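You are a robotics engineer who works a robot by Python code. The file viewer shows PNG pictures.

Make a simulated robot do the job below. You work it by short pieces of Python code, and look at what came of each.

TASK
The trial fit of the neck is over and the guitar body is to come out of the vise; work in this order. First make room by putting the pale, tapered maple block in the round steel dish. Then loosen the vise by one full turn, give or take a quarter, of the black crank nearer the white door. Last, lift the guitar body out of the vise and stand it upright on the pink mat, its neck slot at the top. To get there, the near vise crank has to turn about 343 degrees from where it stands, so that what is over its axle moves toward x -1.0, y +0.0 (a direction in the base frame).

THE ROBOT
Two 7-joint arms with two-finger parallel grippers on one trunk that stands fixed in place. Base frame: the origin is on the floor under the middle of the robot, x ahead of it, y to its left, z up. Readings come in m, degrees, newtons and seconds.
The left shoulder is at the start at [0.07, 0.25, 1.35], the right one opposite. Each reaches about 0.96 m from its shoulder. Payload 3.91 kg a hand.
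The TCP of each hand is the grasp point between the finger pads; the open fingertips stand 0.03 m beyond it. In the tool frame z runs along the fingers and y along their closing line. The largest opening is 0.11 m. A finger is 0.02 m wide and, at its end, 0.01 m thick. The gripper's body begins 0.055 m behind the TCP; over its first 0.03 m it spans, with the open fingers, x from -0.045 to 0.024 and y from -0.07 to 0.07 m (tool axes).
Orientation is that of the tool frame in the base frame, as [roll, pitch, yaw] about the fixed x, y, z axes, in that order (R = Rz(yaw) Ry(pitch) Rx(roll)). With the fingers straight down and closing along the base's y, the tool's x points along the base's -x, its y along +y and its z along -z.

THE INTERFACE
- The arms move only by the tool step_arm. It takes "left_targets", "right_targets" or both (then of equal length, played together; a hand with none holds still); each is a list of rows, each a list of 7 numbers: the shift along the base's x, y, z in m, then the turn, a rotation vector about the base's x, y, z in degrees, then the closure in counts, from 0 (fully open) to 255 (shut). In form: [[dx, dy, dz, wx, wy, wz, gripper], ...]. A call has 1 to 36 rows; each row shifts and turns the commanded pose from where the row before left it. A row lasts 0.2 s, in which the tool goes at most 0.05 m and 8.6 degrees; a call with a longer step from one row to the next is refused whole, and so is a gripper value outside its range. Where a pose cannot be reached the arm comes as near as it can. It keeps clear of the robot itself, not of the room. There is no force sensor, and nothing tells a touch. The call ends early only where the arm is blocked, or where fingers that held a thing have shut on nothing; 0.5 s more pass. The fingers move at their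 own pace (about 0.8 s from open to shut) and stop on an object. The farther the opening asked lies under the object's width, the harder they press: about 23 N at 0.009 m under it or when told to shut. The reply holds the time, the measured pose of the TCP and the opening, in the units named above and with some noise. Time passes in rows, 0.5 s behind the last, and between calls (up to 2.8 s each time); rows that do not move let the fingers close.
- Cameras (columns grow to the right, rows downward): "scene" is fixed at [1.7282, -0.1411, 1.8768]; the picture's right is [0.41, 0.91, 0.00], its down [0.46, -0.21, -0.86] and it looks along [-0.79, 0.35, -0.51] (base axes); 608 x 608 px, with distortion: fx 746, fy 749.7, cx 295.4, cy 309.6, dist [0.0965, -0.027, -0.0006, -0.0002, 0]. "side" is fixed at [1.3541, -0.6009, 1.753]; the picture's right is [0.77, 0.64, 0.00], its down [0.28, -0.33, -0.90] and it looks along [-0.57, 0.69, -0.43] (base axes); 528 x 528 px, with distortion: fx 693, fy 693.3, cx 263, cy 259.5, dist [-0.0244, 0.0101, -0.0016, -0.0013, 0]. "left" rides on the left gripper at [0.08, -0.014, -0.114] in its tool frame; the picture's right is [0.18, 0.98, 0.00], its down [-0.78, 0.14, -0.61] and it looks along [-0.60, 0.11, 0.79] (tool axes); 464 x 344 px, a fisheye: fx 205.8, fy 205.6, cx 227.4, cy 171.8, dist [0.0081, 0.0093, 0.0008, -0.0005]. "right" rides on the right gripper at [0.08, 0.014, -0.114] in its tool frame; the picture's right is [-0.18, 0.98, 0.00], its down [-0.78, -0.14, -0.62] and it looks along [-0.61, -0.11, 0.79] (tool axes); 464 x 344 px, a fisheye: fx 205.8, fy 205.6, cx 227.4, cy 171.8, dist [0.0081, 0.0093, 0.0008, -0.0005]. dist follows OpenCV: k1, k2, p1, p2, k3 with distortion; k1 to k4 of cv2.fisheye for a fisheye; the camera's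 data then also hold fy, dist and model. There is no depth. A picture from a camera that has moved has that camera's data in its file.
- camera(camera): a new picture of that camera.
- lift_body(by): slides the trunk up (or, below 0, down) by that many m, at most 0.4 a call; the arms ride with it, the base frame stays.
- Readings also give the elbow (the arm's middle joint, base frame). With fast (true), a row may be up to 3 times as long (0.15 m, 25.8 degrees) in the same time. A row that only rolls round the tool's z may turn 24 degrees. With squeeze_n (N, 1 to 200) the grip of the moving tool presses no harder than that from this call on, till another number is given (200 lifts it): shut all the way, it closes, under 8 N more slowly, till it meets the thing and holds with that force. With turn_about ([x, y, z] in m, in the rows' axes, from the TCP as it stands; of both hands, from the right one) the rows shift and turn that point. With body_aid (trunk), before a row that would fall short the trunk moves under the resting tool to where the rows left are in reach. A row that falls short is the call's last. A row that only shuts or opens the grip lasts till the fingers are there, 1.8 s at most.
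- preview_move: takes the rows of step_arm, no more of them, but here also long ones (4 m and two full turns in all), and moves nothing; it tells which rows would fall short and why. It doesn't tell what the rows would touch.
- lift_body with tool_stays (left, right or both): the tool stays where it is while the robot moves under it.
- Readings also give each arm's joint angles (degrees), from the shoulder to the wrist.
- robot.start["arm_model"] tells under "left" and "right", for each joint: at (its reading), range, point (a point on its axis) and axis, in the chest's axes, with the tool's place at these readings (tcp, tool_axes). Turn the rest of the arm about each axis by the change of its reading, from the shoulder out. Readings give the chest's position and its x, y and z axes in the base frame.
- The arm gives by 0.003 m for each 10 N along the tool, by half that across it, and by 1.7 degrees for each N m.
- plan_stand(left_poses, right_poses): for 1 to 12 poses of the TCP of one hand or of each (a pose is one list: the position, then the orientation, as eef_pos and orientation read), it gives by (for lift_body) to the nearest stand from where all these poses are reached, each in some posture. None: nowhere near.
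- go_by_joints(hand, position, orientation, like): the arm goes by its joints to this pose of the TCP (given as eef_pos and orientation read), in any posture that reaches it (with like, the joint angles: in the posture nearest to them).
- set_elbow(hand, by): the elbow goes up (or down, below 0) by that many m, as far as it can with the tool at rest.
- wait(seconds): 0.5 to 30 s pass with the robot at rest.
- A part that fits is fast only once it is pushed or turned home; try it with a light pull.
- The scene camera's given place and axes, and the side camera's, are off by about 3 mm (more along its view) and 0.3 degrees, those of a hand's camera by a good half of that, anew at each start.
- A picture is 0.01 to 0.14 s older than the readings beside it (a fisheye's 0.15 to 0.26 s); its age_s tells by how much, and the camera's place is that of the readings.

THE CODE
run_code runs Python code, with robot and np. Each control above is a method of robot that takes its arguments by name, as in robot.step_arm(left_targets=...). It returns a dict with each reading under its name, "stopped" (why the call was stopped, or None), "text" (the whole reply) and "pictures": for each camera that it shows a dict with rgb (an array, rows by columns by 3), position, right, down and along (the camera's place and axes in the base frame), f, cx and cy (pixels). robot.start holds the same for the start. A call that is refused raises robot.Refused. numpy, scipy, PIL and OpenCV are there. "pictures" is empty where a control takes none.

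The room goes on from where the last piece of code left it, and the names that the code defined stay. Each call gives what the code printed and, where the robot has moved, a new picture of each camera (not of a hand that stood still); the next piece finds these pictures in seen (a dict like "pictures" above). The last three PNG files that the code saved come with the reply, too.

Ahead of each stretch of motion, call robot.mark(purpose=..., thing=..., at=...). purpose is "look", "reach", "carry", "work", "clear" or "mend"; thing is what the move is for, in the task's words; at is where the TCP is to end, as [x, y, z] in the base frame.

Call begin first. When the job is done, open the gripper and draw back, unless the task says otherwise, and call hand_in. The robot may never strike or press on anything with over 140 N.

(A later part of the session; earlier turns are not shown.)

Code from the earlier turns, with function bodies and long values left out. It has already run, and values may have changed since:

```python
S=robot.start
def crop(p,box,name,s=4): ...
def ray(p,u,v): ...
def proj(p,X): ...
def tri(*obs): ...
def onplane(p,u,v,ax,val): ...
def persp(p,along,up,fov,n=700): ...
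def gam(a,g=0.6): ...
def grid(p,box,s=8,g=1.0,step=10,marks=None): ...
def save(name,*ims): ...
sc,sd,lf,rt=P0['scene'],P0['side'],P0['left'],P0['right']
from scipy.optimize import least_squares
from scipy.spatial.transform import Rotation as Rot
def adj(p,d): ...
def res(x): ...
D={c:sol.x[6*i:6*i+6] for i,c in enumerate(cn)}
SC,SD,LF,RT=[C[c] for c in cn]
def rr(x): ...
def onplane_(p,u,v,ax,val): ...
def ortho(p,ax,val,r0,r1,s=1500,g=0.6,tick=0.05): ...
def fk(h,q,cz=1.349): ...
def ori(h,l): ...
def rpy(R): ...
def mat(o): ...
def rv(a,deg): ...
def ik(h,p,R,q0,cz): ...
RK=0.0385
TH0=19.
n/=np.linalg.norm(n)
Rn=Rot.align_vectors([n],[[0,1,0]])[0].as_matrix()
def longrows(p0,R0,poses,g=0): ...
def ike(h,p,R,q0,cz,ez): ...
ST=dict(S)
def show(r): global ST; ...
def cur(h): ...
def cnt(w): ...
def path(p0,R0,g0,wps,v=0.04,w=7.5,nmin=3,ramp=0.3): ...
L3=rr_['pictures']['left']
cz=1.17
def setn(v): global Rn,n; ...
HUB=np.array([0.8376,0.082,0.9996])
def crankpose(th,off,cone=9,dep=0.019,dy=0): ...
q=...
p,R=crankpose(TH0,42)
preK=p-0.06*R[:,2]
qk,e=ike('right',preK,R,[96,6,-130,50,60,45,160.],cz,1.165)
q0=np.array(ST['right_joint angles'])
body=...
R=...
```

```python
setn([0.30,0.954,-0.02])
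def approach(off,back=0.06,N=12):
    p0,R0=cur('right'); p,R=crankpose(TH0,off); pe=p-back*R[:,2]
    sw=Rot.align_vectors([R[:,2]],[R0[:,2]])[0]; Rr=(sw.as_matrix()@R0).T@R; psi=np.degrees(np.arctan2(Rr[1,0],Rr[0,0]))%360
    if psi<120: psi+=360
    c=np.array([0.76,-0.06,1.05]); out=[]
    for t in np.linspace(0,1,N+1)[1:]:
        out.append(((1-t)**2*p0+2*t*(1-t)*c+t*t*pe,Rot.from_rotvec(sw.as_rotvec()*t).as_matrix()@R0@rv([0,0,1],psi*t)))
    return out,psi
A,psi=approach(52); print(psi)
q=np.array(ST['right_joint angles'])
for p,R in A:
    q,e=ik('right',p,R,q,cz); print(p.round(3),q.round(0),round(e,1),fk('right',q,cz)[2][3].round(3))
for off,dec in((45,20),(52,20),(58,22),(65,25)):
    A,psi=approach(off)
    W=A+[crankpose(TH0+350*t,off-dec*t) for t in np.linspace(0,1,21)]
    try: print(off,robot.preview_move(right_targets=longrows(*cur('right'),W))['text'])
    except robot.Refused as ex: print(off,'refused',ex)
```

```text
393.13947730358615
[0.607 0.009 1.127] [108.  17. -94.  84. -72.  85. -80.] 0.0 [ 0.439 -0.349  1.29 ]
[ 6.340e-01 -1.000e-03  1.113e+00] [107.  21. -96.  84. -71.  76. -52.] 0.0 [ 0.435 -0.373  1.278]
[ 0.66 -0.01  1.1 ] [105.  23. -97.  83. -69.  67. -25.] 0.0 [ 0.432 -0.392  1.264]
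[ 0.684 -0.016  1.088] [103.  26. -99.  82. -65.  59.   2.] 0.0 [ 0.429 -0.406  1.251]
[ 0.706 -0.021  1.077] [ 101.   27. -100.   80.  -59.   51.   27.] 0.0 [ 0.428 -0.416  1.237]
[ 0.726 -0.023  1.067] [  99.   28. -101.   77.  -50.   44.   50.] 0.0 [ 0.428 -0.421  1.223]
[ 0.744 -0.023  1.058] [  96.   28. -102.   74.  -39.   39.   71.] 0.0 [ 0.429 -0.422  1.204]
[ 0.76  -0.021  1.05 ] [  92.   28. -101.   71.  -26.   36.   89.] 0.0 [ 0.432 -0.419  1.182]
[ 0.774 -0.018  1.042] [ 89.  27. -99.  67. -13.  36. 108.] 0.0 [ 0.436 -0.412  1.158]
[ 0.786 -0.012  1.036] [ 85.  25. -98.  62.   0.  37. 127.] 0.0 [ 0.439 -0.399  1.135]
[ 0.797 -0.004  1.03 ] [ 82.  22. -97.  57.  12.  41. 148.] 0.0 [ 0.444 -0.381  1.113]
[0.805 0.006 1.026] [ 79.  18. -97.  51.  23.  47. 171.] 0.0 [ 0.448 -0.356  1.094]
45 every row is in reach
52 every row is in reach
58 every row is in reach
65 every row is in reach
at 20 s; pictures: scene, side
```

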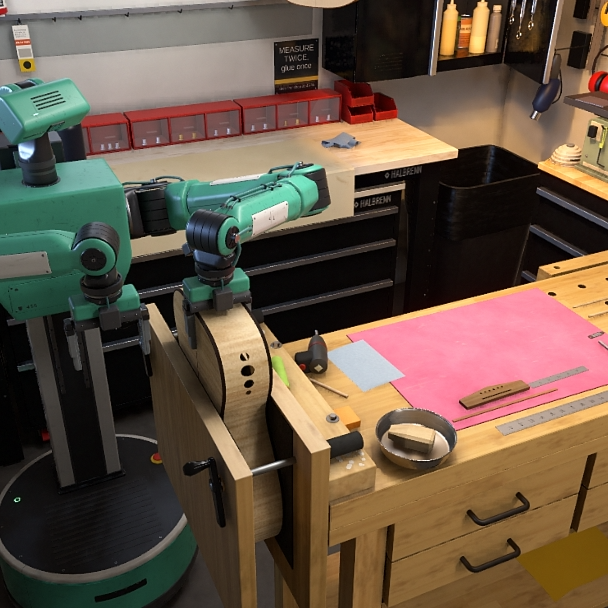

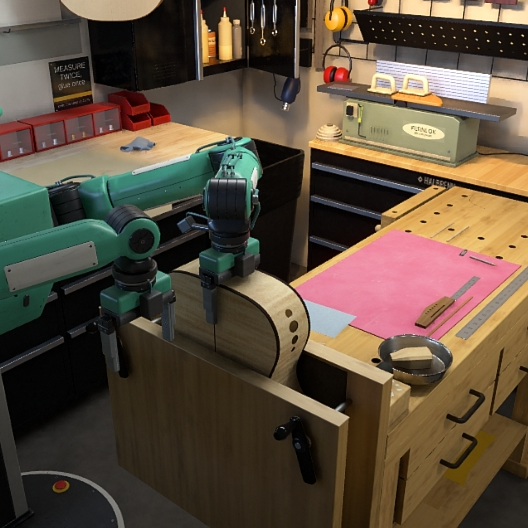

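```python
FL=rv([0,0,1],180)
def cp(th,off,**k):
    p,R=crankpose(th,off,**k); return p,R@FL
p,R=cp(TH0,48); preK=p-0.06*R[:,2]; RK0=R
q0=np.array(ST['right_joint angles']); p0,R0=cur('right'); bias=p0-fk('right',q0,cz)[0]
qk,e=ike('right',preK-bias,R,[91,12,-130,50,-120,-55,160.],cz,1.15); print(qk.round(0),e)
c=np.array([0.78,-0.04,1.10]); A=[]; q=q0.copy(); tot=0; Rp=R0
for t in np.linspace(0,1,17)[1:]:
    pt=(1-t)**2*p0+2*t*(1-t)*c+t*t*preK; ql=q0+(qk-q0)*t
    def f(x):
        qq=ql.copy(); qq[[0,1,3]]=x; return (fk('right',qq,cz)[0]+bias-pt)*1000
    s=least_squares(f,q[[0,1,3]]); q=ql.copy(); q[[0,1,3]]=s.x
    P,R,J=fk('right',q,cz); R=Rot.from_matrix(R).as_matrix(); A.append((pt,R)); B=pt+body@R.T
    da=np.degrees(Rot.from_matrix(R@Rp.T).magnitude()); tot+=da; Rp=R
    print(pt.round(3),R[:,2].round(2),q.round(0),round(da),B[:,1].max().round(3),J[3].round(3))
print(tot)
W=A+[cp(TH0+350*t,48-20*t) for t in np.linspace(0,1,19)]
print(robot.preview_move(right_targets=longrows(*cur('right'),W))['text'])
```

```text
[  88.   17. -119.   53. -131.  -52.  164.] 3.0054425994766817e-13
[0.602 0.015 1.137] [ 0.11  0.11 -0.99] [110.  17. -94.  88. -75.  85. -91.] 21 0.087 [ 0.434 -0.349  1.303]
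[0.625 0.008 1.131] [ 0.21  0.21 -0.95] [110.  20. -96.  90. -79.  76. -74.] 20 0.072 [ 0.429 -0.372  1.299]
[0.647 0.003 1.125] [ 0.3   0.31 -0.9 ] [109.  23. -97.  92. -82.  67. -57.] 19 0.063 [ 0.423 -0.391  1.293]
[ 0.668 -0.002  1.119] [ 0.38  0.39 -0.84] [109.  26. -99.  93. -86.  58. -40.] 19 0.054 [ 0.419 -0.408  1.285]
[ 0.687 -0.006  1.113] [ 0.45  0.48 -0.76] [ 107.   28. -100.   94.  -90.   48.  -23.] 18 0.035 [ 0.416 -0.422  1.275]
[ 0.704 -0.009  1.106] [ 0.5   0.55 -0.67] [ 106.   30. -102.   94.  -94.   39.   -6.] 18 0.038 [ 0.414 -0.432  1.264]
[ 0.721 -0.012  1.099] [ 0.54  0.61 -0.58] [ 104.   31. -104.   93.  -97.   30.   11.] 17 0.049 [ 0.413 -0.439  1.253]
[ 0.736 -0.013  1.092] [ 0.57  0.67 -0.48] [ 103.   32. -105.   92. -101.   21.   28.] 17 0.055 [ 0.413 -0.443  1.241]
[ 0.749 -0.014  1.085] [ 0.58  0.72 -0.38] [ 101.   32. -107.   90. -105.   12.   45.] 16 0.054 [ 0.415 -0.444  1.23 ]
[ 0.761 -0.013  1.077] [ 0.58  0.76 -0.28] [  99.   31. -109.   88. -109.    3.   62.] 16 0.052 [ 0.418 -0.441  1.218]
[ 0.772 -0.012  1.069] [ 0.56  0.8  -0.18] [  97.   30. -110.   84. -112.   -6.   79.] 15 0.048 [ 0.423 -0.435  1.207]
[ 0.782 -0.01   1.061] [ 0.53  0.84 -0.1 ] [  95.   28. -112.   80. -116.  -15.   96.] 15 0.04 [ 0.429 -0.425  1.196]
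[ 0.79  -0.007  1.053] [ 0.48  0.87 -0.02] [  94.   26. -114.   75. -120.  -24.  113.] 14 0.032 [ 0.436 -0.412  1.185]
[ 0.796 -0.004  1.044] [0.42 0.91 0.05] [  92.   24. -115.   69. -123.  -34.  130.] 14 0.03 [ 0.443 -0.395  1.174]
[8.020e-01 1.000e-03 1.035e+00] [0.34 0.94 0.1 ] [  90.   20. -117.   61. -127.  -43.  147.] 13 0.043 [ 0.45  -0.374  1.162]
[0.805 0.006 1.026] [0.25 0.96 0.13] [  88.   17. -119.   53. -131.  -52.  164.] 13 0.051 [ 0.457 -0.349  1.15 ]
266.4507771673008
every row is in reach
at 20 s; pictures: scene, side
```

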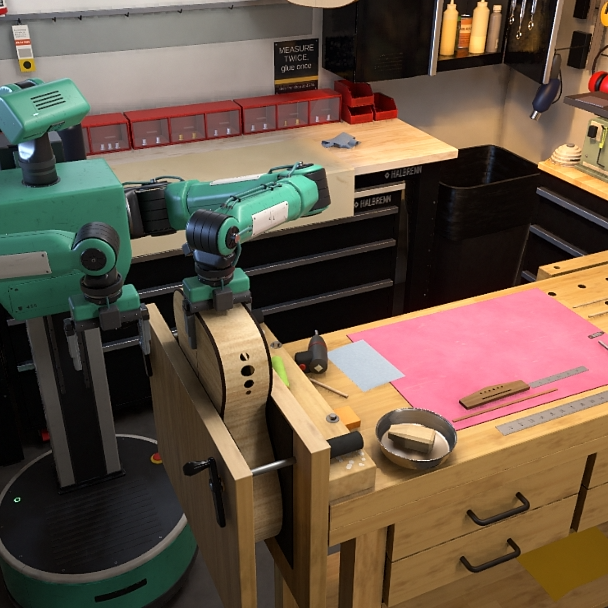

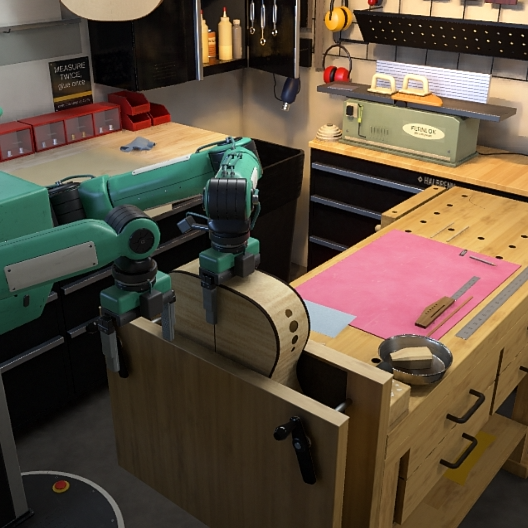

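```python
A[-1]=(preK,RK0)
gk=cnt(0.05)
rows=path(p0,R0,0,[(p,R,min(1,(i+1)/8)*gk) for i,(p,R) in enumerate(A)],v=0.04,w=7.6,ramp=0.12)
t=robot.preview_move(right_targets=rows)['text']; print(len(rows),t)
if t.startswith('every'):
    robot.mark(purpose='reach',thing='black crank nearer the white door',at=cp(TH0,48)[0].round(4).tolist())
    r=show(robot.step_arm(right_targets=rows))
```

```text
35 every row is in reach
t: 26.9
left_eef_pos: [0.6041, 0.2146, 1.1465]
left_orientation: [179.9, -0.1, 179.9]
left_grip_width: 0.0922
left_joint angles: [111.6, 40.7, -95.3, 93.8, 106.7, -97.6, 53.3]
left_elbow: [0.363, 0.4973, 1.2854]
right_eef_pos: [0.7897, -0.0122, 1.0597]
right_orientation: [-92.9, -17.3, -28.9]
right_grip_width: 0.0511
right_joint angles: [64.2, 25.8, -60.8, 76.0, -60.1, 22.0, 16.8]
right_elbow: [0.4025, -0.4097, 1.0177]
right joints allow a turn about the tool's z of: [240.0, -190.0]
trunk travel left (down, up): [-0.605, 0.335]
chest position: [0.0047, 0.0007, 1.1692]
chest axes: [[1.0, 0.0002, -0.0048], [-0.0002, 1.0, -0.0009], [0.0048, 0.0009, 1.0]]
stopped in row 30 (right hand): the arm was blocked; the commanded pose is now the measured one
STOPPED stopped in row 30 (right hand): the arm was blocked; the commanded pose is now the measured one
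at 27 s; pictures: scene, right, side
```

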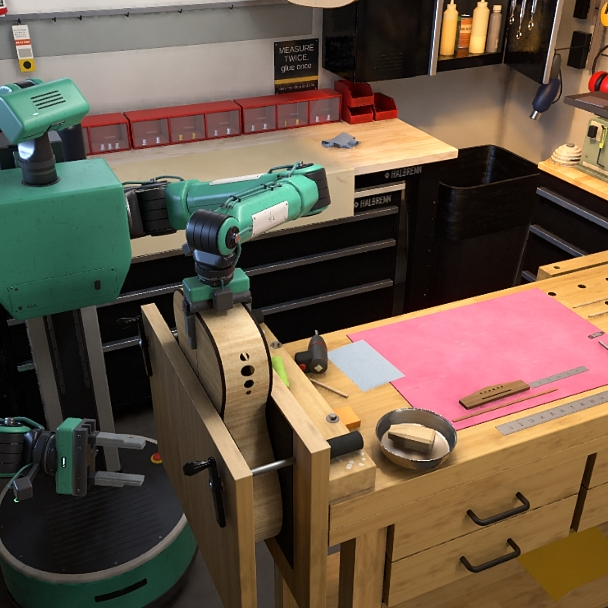

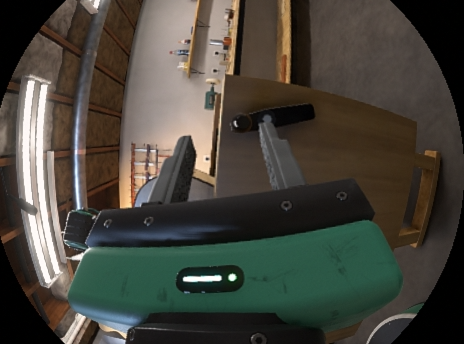

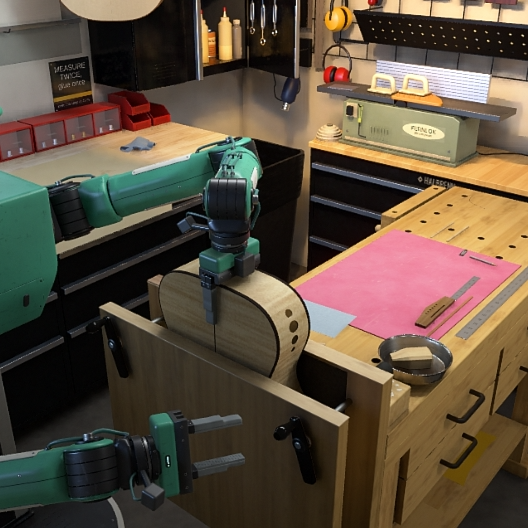

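```python
R1=seen['right']; L4=robot.camera(camera='left')['pictures']['left']
save('a.png',grid(LF,(0,90,110,230),5,0.8),grid(L3,(0,50,110,220),5,0.8),grid(L4,(0,50,110,230),5,0.8))
save('b.png',grid(R1,(205,70,335,170),8,0.6,marks=[[0.8376,0.111,0.9996],[0.825,0.082,1.036]]))
q0=np.array(ST['right_joint angles'])
body=np.array([[a,b,0.03] for a in(-.01,.01) for b in(-.036,.036)]+[[a,b,-0.055] for a in(-.045,.024) for b in(-.07,.07)]+[[0.11,0.014,-0.114]])
for qk_ in (qk,):
  for t in np.linspace(0,1,11):
    P,R,J=fk('right',q0+(qk_-q0)*t,cz); B=P+body@R.T; print('   ',P.round(3),R[:,2].round(2),B[B[:,1].argmax()].round(3),J[3].round(3))
```

```text
[ 0.784 -0.013  1.065] [ 0.5   0.87 -0.04] [0.782 0.024 1.095] [ 0.405 -0.409  1.019]
    [ 0.806 -0.01   1.047] [ 0.59  0.81 -0.07] [0.811 0.026 1.077] [ 0.413 -0.402  1.031]
    [ 0.824 -0.01   1.035] [ 0.66  0.75 -0.07] [0.835 0.024 1.067] [ 0.42  -0.396  1.043]
    [ 0.839 -0.01   1.029] [ 0.71  0.7  -0.03] [0.852 0.02  1.063] [ 0.427 -0.389  1.055]
    [ 0.848 -0.01   1.029] [0.74 0.68 0.02] [0.863 0.019 0.994] [ 0.433 -0.383  1.067]
    [ 0.852 -0.008  1.032] [0.73 0.68 0.09] [0.867 0.024 1.   ] [ 0.439 -0.377  1.08 ]
    [ 0.851 -0.005  1.037] [0.69 0.71 0.15] [0.864 0.031 1.008] [ 0.444 -0.371  1.094]
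    [ 0.844 -0.     1.041] [0.61 0.76 0.2 ] [0.853 0.038 1.014] [ 0.448 -0.365  1.107]
    [0.832 0.004 1.041] [0.51 0.83 0.22] [0.836 0.045 1.016] [ 0.452 -0.359  1.121]
    [0.817 0.006 1.038] [0.39 0.9  0.19] [0.812 0.047 1.013] [ 0.455 -0.354  1.136]
    [0.8   0.004 1.03 ] [0.25 0.96 0.13] [0.786 0.043 1.005] [ 0.457 -0.349  1.15 ]
at 27 s; pictures: a.png, b.png
```

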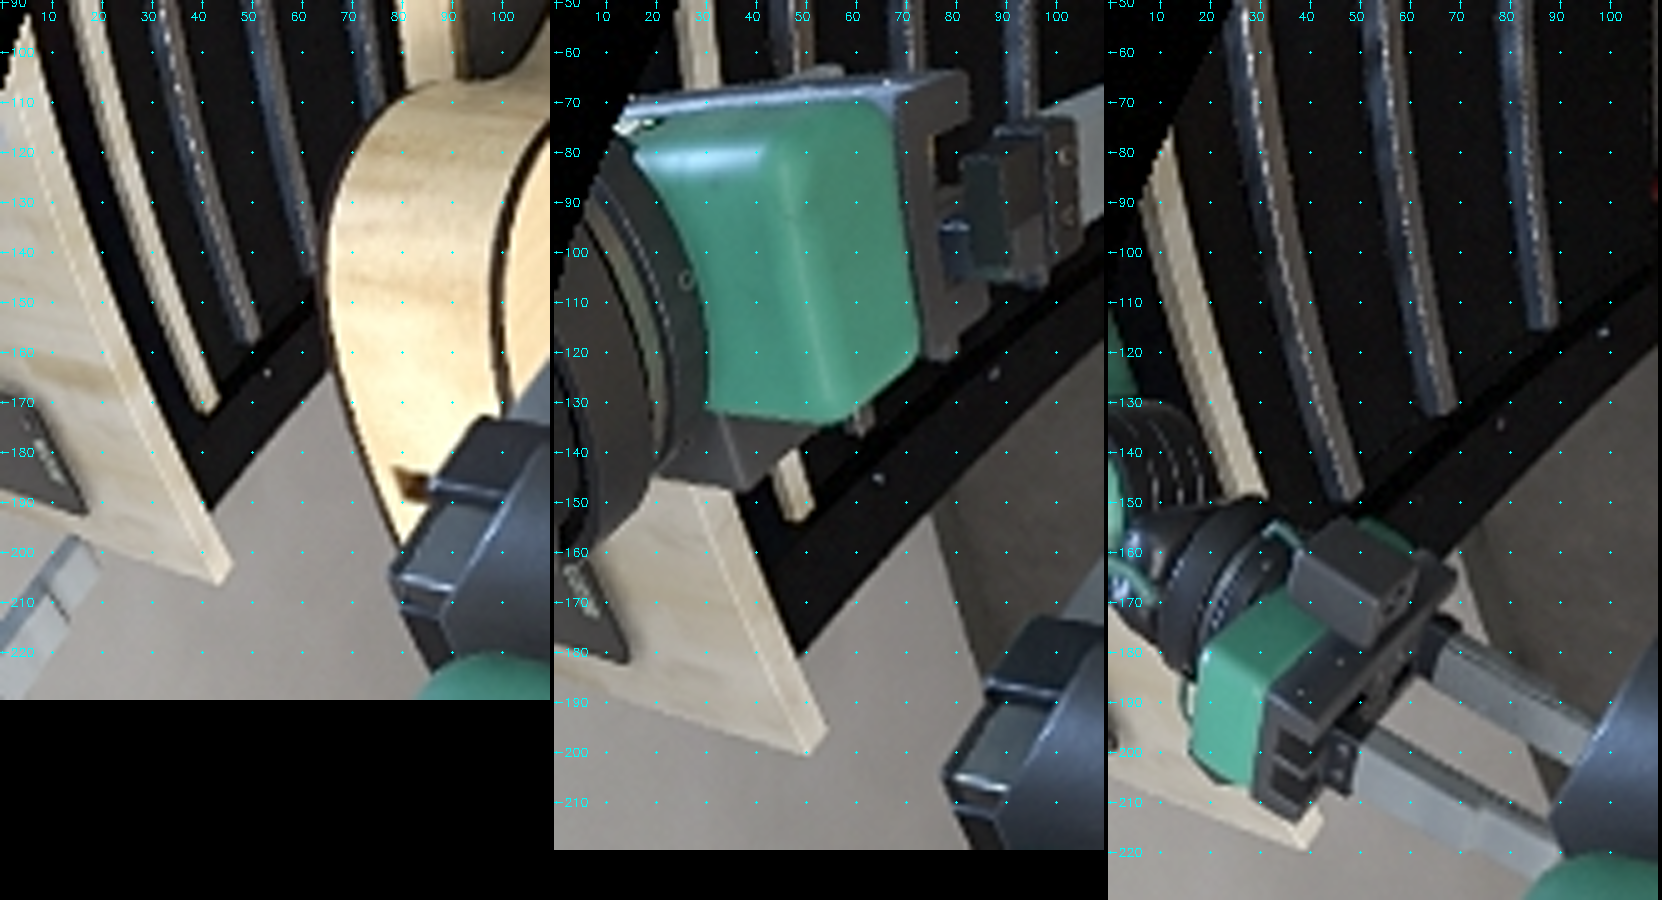

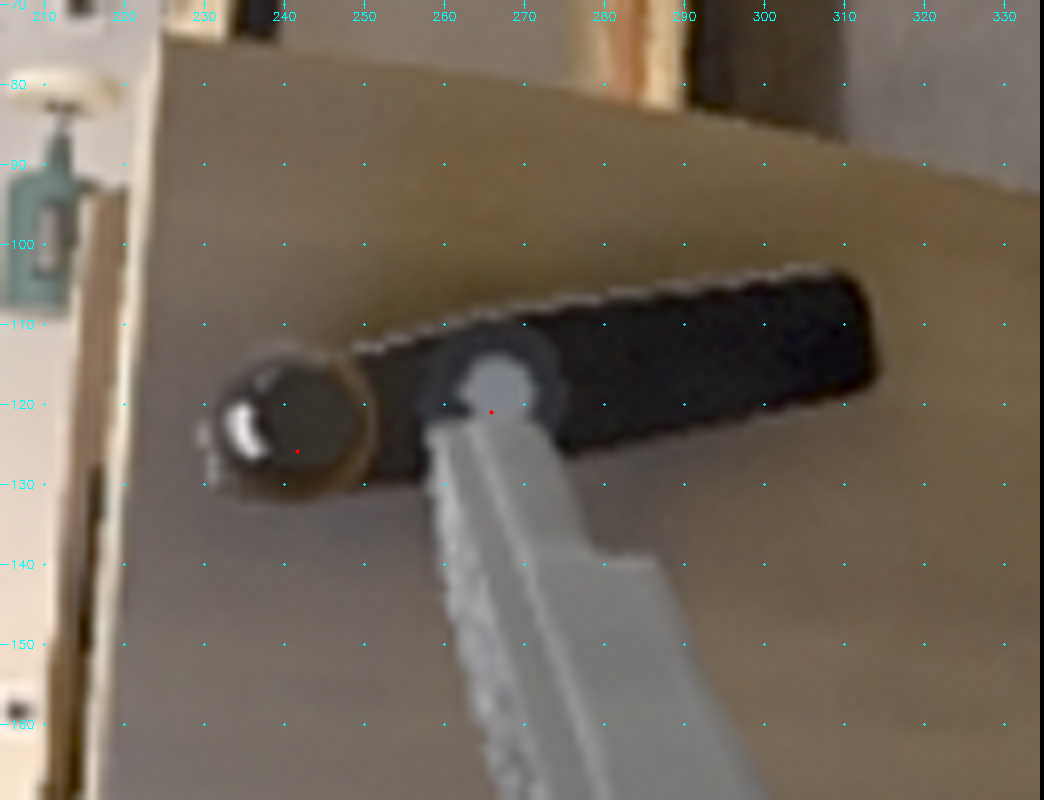

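```python
print('counter corner',tri((LF,43.7,206.3),(L3,50.3,200.7),(L4,39,219.7)))
print('R1 hub',onplane(R1,266.7,118.5,1,0.1112),'knob',onplane(R1,241.5,122.5,1,0.082))
robot.mark(purpose='mend',thing='black crank nearer the white door',at=preK.round(4).tolist())
r=show(robot.go_by_joints(hand='right',position=preK.tolist(),orientation=rpy(RK0).tolist(),like=qk.tolist()))
```

```text
counter corner (array([ 1.1188, -0.4124,  0.9388]), [0.0022, 0.0016, 0.0007])
R1 hub [0.8411 0.1112 0.9988] knob [0.8288 0.082  1.0366]
t: 31.1
left_eef_pos: [0.6041, 0.2146, 1.1465]
left_orientation: [179.9, -0.1, 179.9]
left_grip_width: 0.0922
left_joint angles: [111.6, 40.8, -95.3, 93.9, 106.7, -97.6, 53.3]
left_elbow: [0.363, 0.4973, 1.2854]
right_eef_pos: [0.805, 0.0058, 1.0262]
right_orientation: [-81.9, 22.3, -11.5]
right_grip_width: 0.0511
right_joint angles: [89.5, 16.2, -121.4, 53.4, -127.6, -52.7, 162.5]
right_elbow: [0.4594, -0.3446, 1.1566]
trunk travel left (down, up): [-0.605, 0.335]
chest position: [0.0051, 0.0005, 1.169]
chest axes: [[1.0, 0.0, -0.005], [0.0, 1.0, -0.0009], [0.005, 0.0009, 1.0]]
at 31 s; pictures: scene, right, side
```

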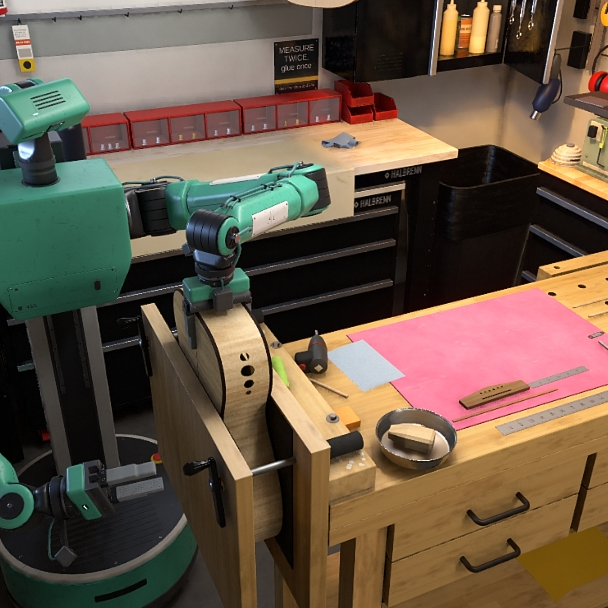

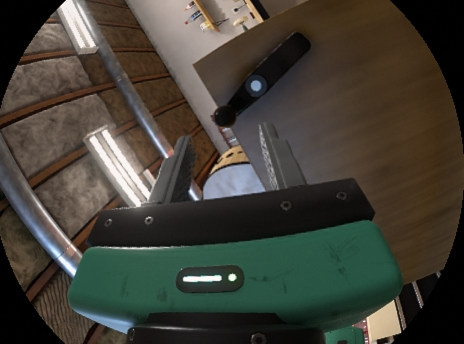

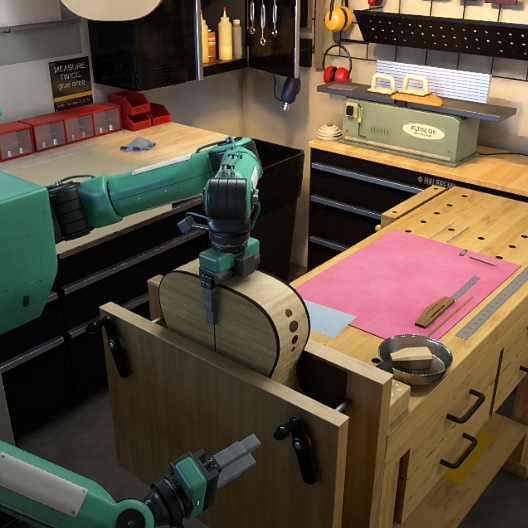

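```python
R2=robot.camera(camera='right')['pictures']['right']
Rs=mat(S['right_orientation']); dT=np.r_[Rs.T@D['rt'][:3],Rs.T@D['rt'][3:]]
def adjR(pic):
    B=np.stack([pic['right'],pic['down'],pic['along']],1); B0=np.stack([rt['right'],rt['down'],rt['along']],1); M=B@B0.T
    return adj(pic,np.r_[M@D['rt'][:3],M@D['rt'][3:]])
R2a=adjR(R2); R1a=adjR(R1)
p,R=cur('right'); tips=[p+R@np.array([a,b,0.03]) for a in(-.01,.01) for b in(-.0255,.0255)]
print('R1 hub',onplane(R1a,266.7,118.5,1,0.1112),'knob',onplane(R1a,241.5,122.5,1,0.082))
sdn=adj(seen['side'],D['sd']); scn=adj(seen['scene'],D['sc'])
save('b.png',grid(R2a,(170,25,320,165),7,0.6,marks=[[0.8376,0.111,0.9996],[0.825,0.082,1.036]]+tips))
save('a.png',grid(scn,(130,445,230,530),7,0.6,marks=tips),grid(sdn,(225,405,325,490),7,0.6,marks=tips))
```

```text
R1 hub [0.8382 0.1112 0.9996] knob [0.8261 0.082  1.037 ]
at 31 s; pictures: b.png, a.png
```

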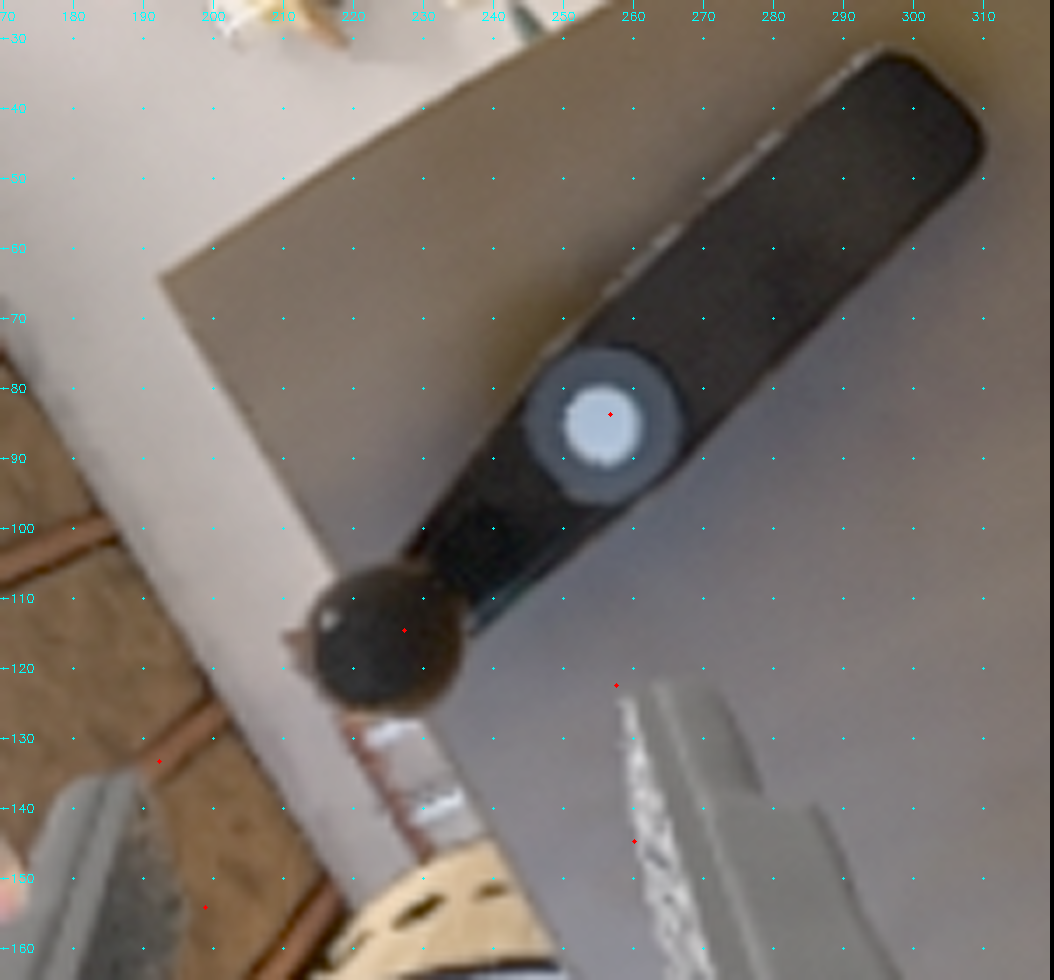

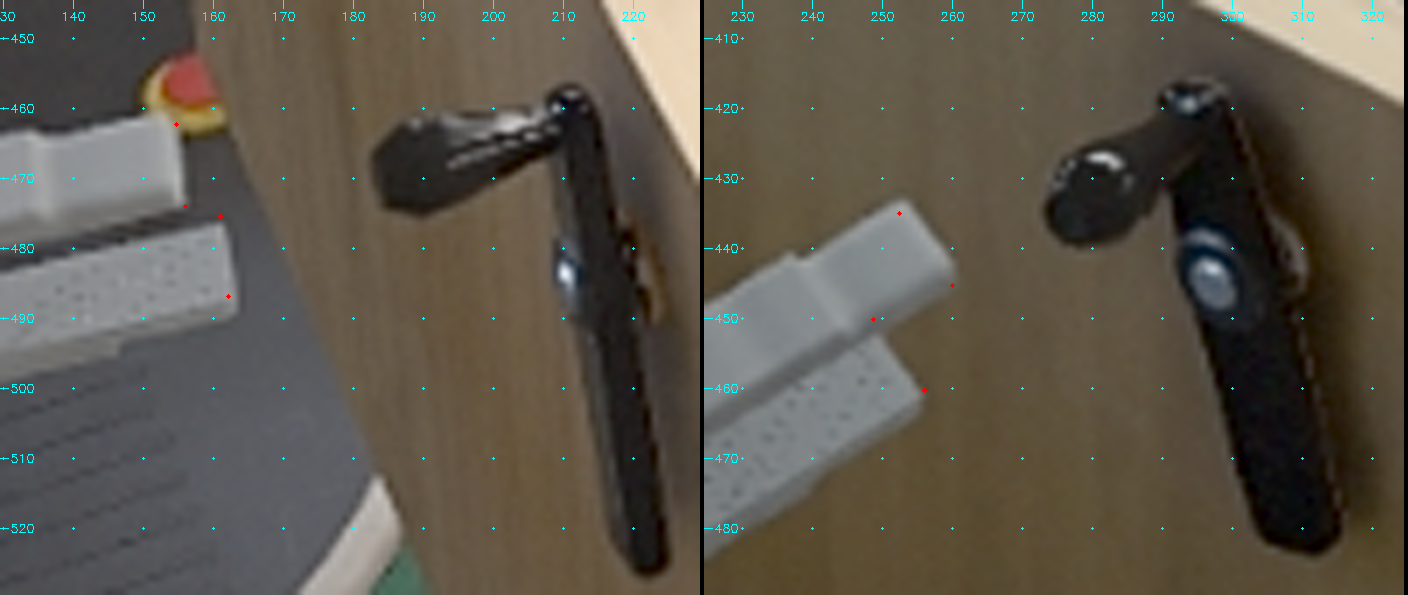

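```python
HUB=np.array([0.8377,0.082,0.9997]); RK=0.0393; TH0=18.; TOT=352.
def ck(t): return cp(TH0+TOT*t,49-21*t,dy=-0.002*t)
pk,Rk=ck(0)
print(robot.preview_move(right_targets=longrows(*cur('right'),[ck(t) for t in np.linspace(0,1,33)]))['text'])
robot.mark(purpose='reach',thing='black crank nearer the white door',at=pk.round(4).tolist())
rows=path(preK,RK0,gk,[(pk,Rk,gk)],v=0.018)+[[0,0,0,0,0,0,255]]
r=show(robot.step_arm(right_targets=rows)); print(pk,rpy(Rk))
```

```text
every row is in reach
t: 32.8
left_eef_pos: [0.6041, 0.2146, 1.1464]
left_orientation: [179.9, -0.1, 179.9]
left_grip_width: 0.0922
left_joint angles: [111.6, 40.8, -95.3, 93.9, 106.7, -97.6, 53.4]
left_elbow: [0.363, 0.4973, 1.2854]
right_eef_pos: [0.8204, 0.0652, 1.0348]
right_orientation: [-82.4, 22.5, -11.4]
right_grip_width: 0.0233
right_joint angles: [88.7, 8.0, -121.4, 44.8, -127.2, -51.7, 166.0]
right_elbow: [0.4677, -0.2912, 1.1523]
right joints allow a turn about the tool's z of: [0.0, -350.0]
trunk travel left (down, up): [-0.605, 0.335]
chest position: [0.0062, 0.0011, 1.169]
chest axes: [[1.0, 0.0001, -0.0052], [-0.0001, 1.0, -0.0011], [0.0052, 0.0011, 1.0]]
[0.82079477 0.06376979 1.03462836] [-81.98473513  22.47034547 -11.555384  ]
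at 33 s; pictures: scene, right, side
```

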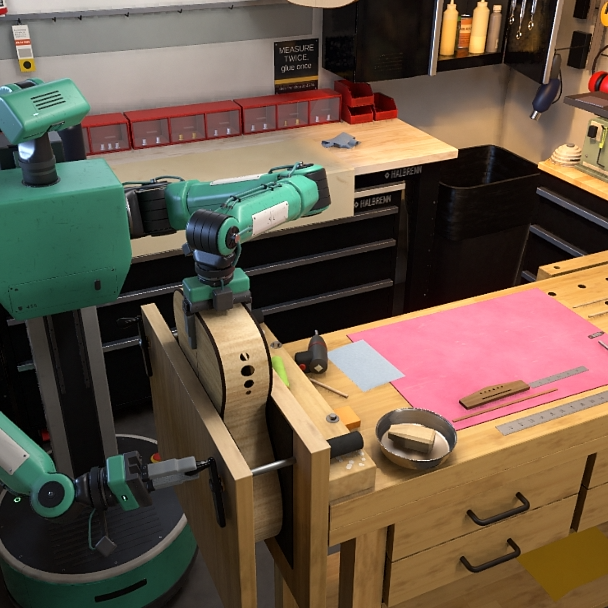

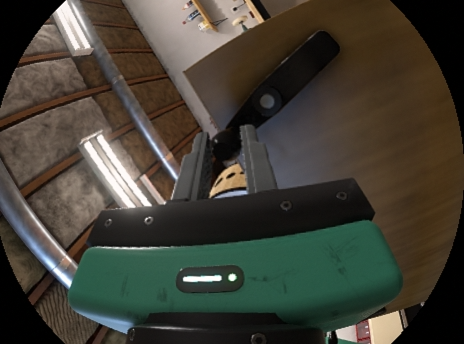

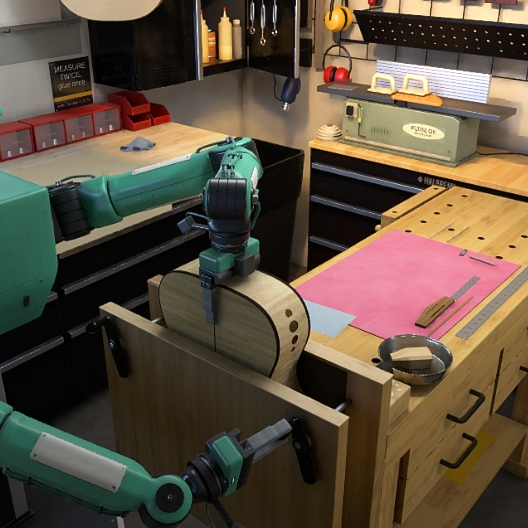

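```python
Lhold=robot.camera(camera='left')['pictures']['left']; R3=robot.camera(camera='right')['pictures']['right']
def crankrows(t0,t1,N):
    w=np.ones(N); w[0]=w[-1]=0.5; ts=t0+(t1-t0)*np.cumsum(w)/w.sum()
    return longrows(*ck(t0),[ck(t) for t in ts],255)
rows=crankrows(0,0.3,14); print(np.linalg.norm(np.array(rows)[:,3:6],axis=1).max())
robot.mark(purpose='work',thing='black crank nearer the white door',at=ck(1)[0].round(4).tolist())
r=show(robot.step_arm(right_targets=rows)); print(ck(0.3)[0],rpy(ck(0.3)[1]))
R4=robot.camera(camera='right')['pictures']['right']; L5=robot.camera(camera='left')['pictures']['left']
save('a.png',grid(R3,(170,20,350,200),4,0.6),grid(R4,(170,20,350,200),4,0.6)); save('b.png',Lhold['rgb'],L5['rgb'])
```

```text
7.644803229351513
t: 35.9
left_eef_pos: [0.6039, 0.2145, 1.1465]
left_orientation: [179.9, 0.0, 179.9]
left_grip_width: 0.0922
left_joint angles: [111.5, 40.8, -95.3, 93.9, 106.6, -97.6, 53.3]
left_elbow: [0.363, 0.4973, 1.2854]
right_eef_pos: [0.8002, 0.0612, 0.9794]
right_orientation: [-113.4, -74.7, 13.4]
right_grip_width: 0.0229
right_joint angles: [87.2, 9.2, -119.4, 45.6, -147.4, -49.0, 78.5]
right_elbow: [0.4666, -0.2952, 1.1403]
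right joints allow a turn about the tool's z of: [100.0, -250.0]
trunk travel left (down, up): [-0.605, 0.335]
chest position: [0.0052, 0.0006, 1.1692]
chest axes: [[1.0, 0.0001, -0.0046], [-0.0001, 1.0, -0.0007], [0.0046, 0.0007, 1.0]]
[0.80170454 0.06279216 0.97997902] [-113.91883638  -74.74172824   13.22394597]
at 36 s; pictures: scene, right, side, a.png, b.png
```

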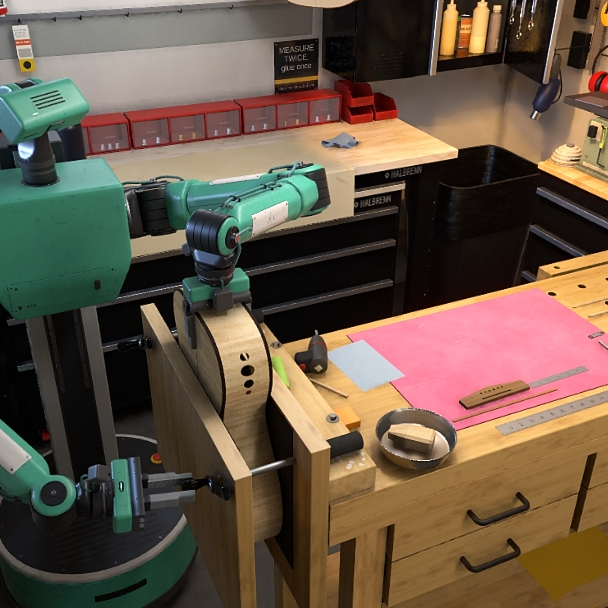

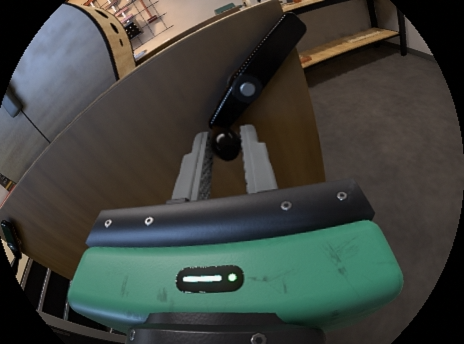

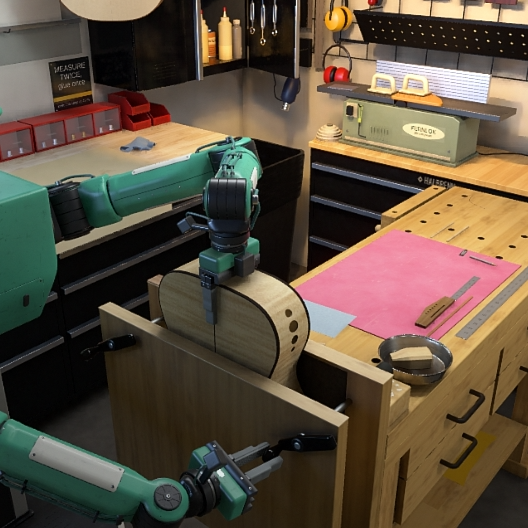

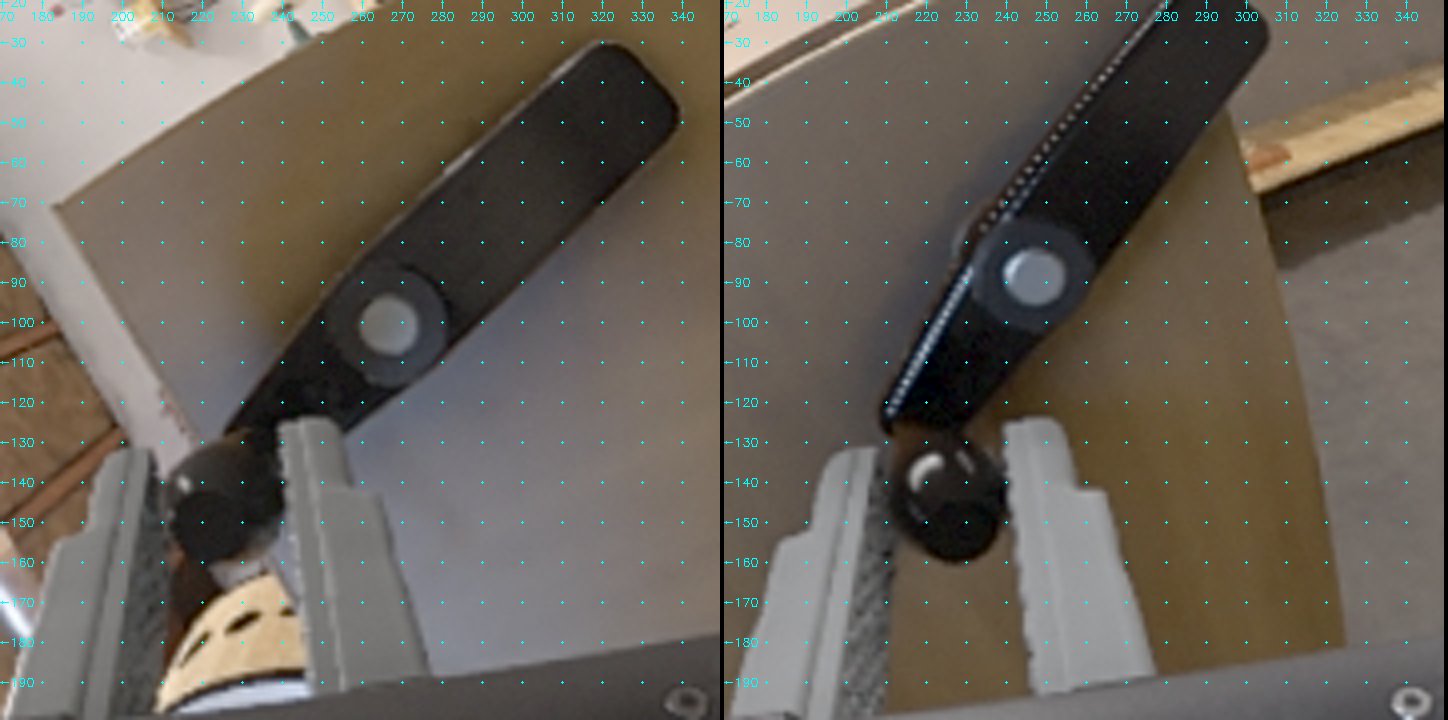

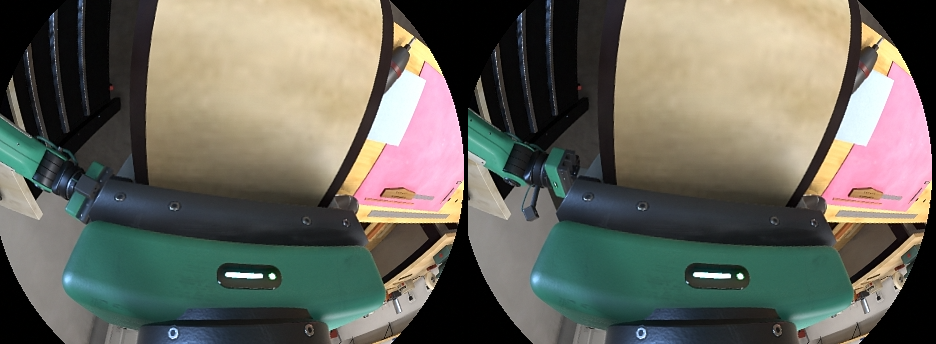

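```python
R4a=adjR(R4); print('hub',onplane(R4a,247,88.5,1,0.110),'knob',onplane(R4a,225,141,1,0.081),'cmd',HUB+RK*rv([0,-1,0],TH0+0.3*TOT)@np.array([0,0,1.]))
rows=np.array(crankrows(0.3,1,30)); rows[:,1]-=0.002/30; print(np.linalg.norm(rows[:,3:6],axis=1).max())
t=robot.preview_move(right_targets=rows.tolist())['text']; print(t)
if t.startswith('every'):
    r=show(robot.step_arm(right_targets=rows.tolist())); print(ck(1)[0],rpy(ck(1)[1]))
    R5=robot.camera(camera='right')['pictures']['right']; L5=robot.camera(camera='left')['pictures']['left']
    save('a.png',grid(R3,(170,20,350,200),4,0.6),grid(R5,(170,0,350,200),4,0.6)); save('b.png',Lhold['rgb'],L5['rgb'])
```

```text
hub [0.8366 0.11   0.9987] knob [0.8027 0.081  0.981 ] cmd [0.8049662  0.082      0.97795171]
7.996288373315391
every row is in reach
t: 42.4
left_eef_pos: [0.6037, 0.2146, 1.1465]
left_orientation: [179.9, 0.0, 179.9]
left_grip_width: 0.0922
left_joint angles: [111.5, 40.8, -95.3, 93.9, 106.6, -97.6, 53.4]
left_elbow: [0.3631, 0.4972, 1.2812]
right_eef_pos: [0.8271, 0.0607, 1.038]
right_orientation: [-77.5, 50.8, -6.2]
right_grip_width: 0.0244
right_joint angles: [83.0, 10.3, -104.8, 44.0, -145.2, -46.8, -159.9]
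right_elbow: [0.462, -0.3033, 1.1148]
right joints allow a turn about the tool's z of: [340.0, -20.0]
trunk travel left (down, up): [-0.605, 0.335]
chest position: [0.0055, 0.0006, 1.1691]
chest axes: [[1.0, 0.0001, -0.0048], [-0.0001, 1.0, -0.0007], [0.0048, 0.0007, 1.0]]
[0.82573063 0.06188845 1.03585325] [-77.66627473  51.08001955  -6.20385966]
at 42 s; pictures: scene, right, side, a.png, b.png
```

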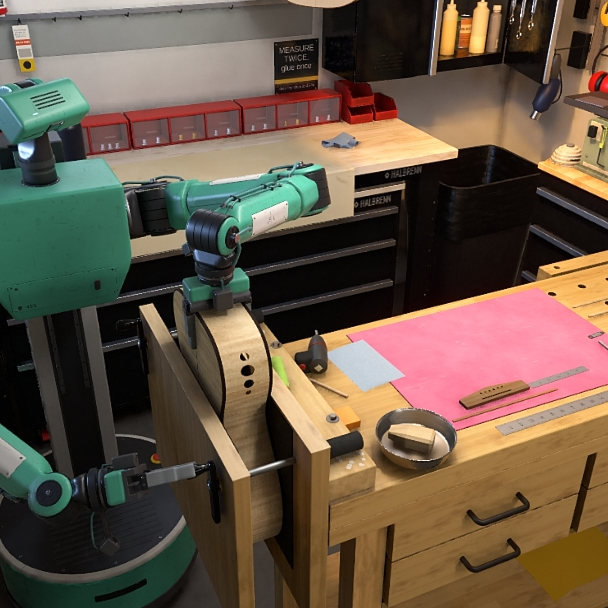

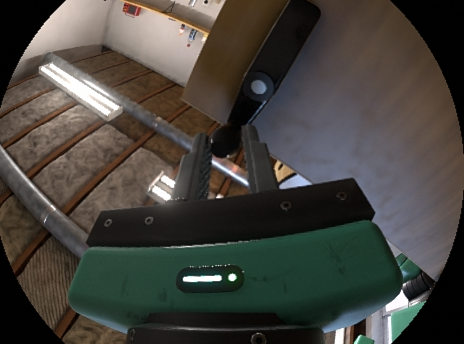

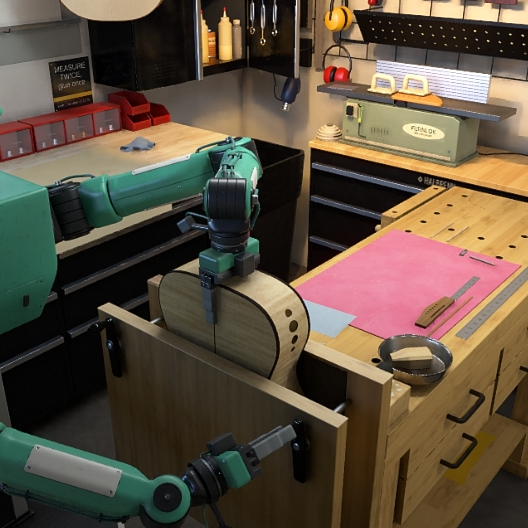

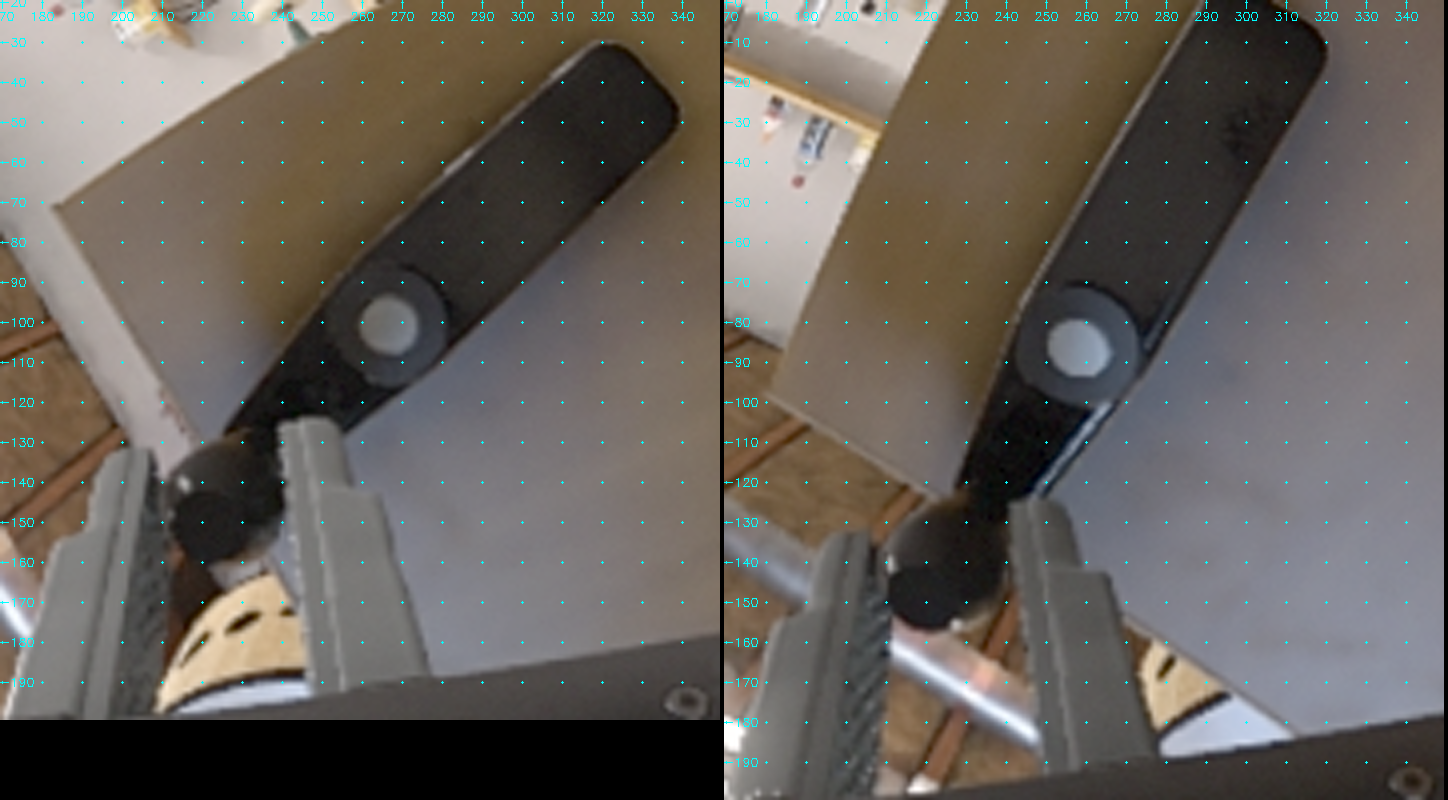

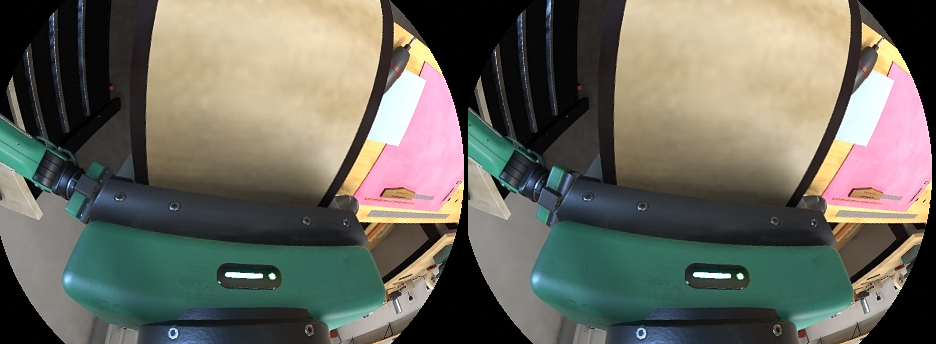

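```python
R5a=adjR(R5); h=onplane(R5a,258.3,86,1,0.1072); tl=onplane(R5a,309,4,1,0.1125); print(h,tl,'angle',np.degrees(np.arctan2(tl[0]-h[0],h[2]-tl[2])))
p,R=cur('right'); pe=p+np.array([-0.012,-0.068,0])
robot.mark(purpose='clear',thing='black crank nearer the white door',at=pe.round(4).tolist())
rows=[[0,0,0,0,0,0,gk]]+path(p,R,gk,[(pe,R,gk)],v=0.025)
r=show(robot.step_arm(right_targets=rows))
if not r['stopped']:
    p,R=cur('left'); pe=p+[0,-0.002,0.075]
    robot.mark(purpose='carry',thing='guitar body to the pink mat',at=[0.585,0.72,1.38])
    r=show(robot.step_arm(left_targets=path(p,R,255,[(p+[0,-0.0018,0.02],R,255),(pe,R,255)],v=0.016)))
    L6=robot.camera(camera='left')['pictures']['left']; save('b.png',Lhold['rgb'],L6['rgb'])
```

```text
[0.8372 0.1072 0.9974] [0.8417 0.1125 0.9242] angle 3.517854395801741
t: 44.0
left_eef_pos: [0.6039, 0.2146, 1.1464]
left_orientation: [179.9, -0.1, 179.9]
left_grip_width: 0.0922
left_joint angles: [111.5, 40.9, -95.3, 93.9, 106.6, -97.6, 53.3]
left_elbow: [0.3631, 0.4972, 1.2812]
right_eef_pos: [0.8139, -0.0088, 1.0356]
right_orientation: [-77.5, 51.1, -6.1]
right_grip_width: 0.0494
right_joint angles: [83.6, 19.8, -104.9, 53.1, -145.8, -47.6, -160.6]
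right_elbow: [0.4517, -0.3681, 1.1226]
right joints allow a turn about the tool's z of: [340.0, -20.0]
trunk travel left (down, up): [-0.605, 0.335]
chest position: [0.0056, 0.0002, 1.169]
chest axes: [[1.0, 0.0002, -0.0049], [-0.0002, 1.0, -0.0004], [0.0049, 0.0004, 1.0]]
t: 46.3
left_eef_pos: [0.6037, 0.2118, 1.2206]
left_orientation: [-180.0, -0.2, 179.9]
left_grip_width: 0.0922
left_joint angles: [116.7, 38.3, -92.7, 88.2, 110.7, -104.3, 51.9]
left_elbow: [0.3625, 0.4802, 1.3163]
right_eef_pos: [0.8149, -0.0073, 1.0361]
right_orientation: [-77.5, 51.1, -6.0]
right_grip_width: 0.0494
right_joint angles: [83.6, 19.8, -105.0, 53.0, -145.9, -47.8, -160.6]
right_elbow: [0.45, -0.3657, 1.1237]
left joints allow a turn about the tool's z of: [220.0, -140.0]
trunk travel left (down, up): [-0.605, 0.335]
chest position: [0.0069, 0.0001, 1.1679]
chest axes: [[1.0, 0.0, -0.0058], [0.0, 1.0, -0.0008], [0.0058, 0.0008, 1.0]]
at 46 s; pictures: scene, right, left, side, b.png
```

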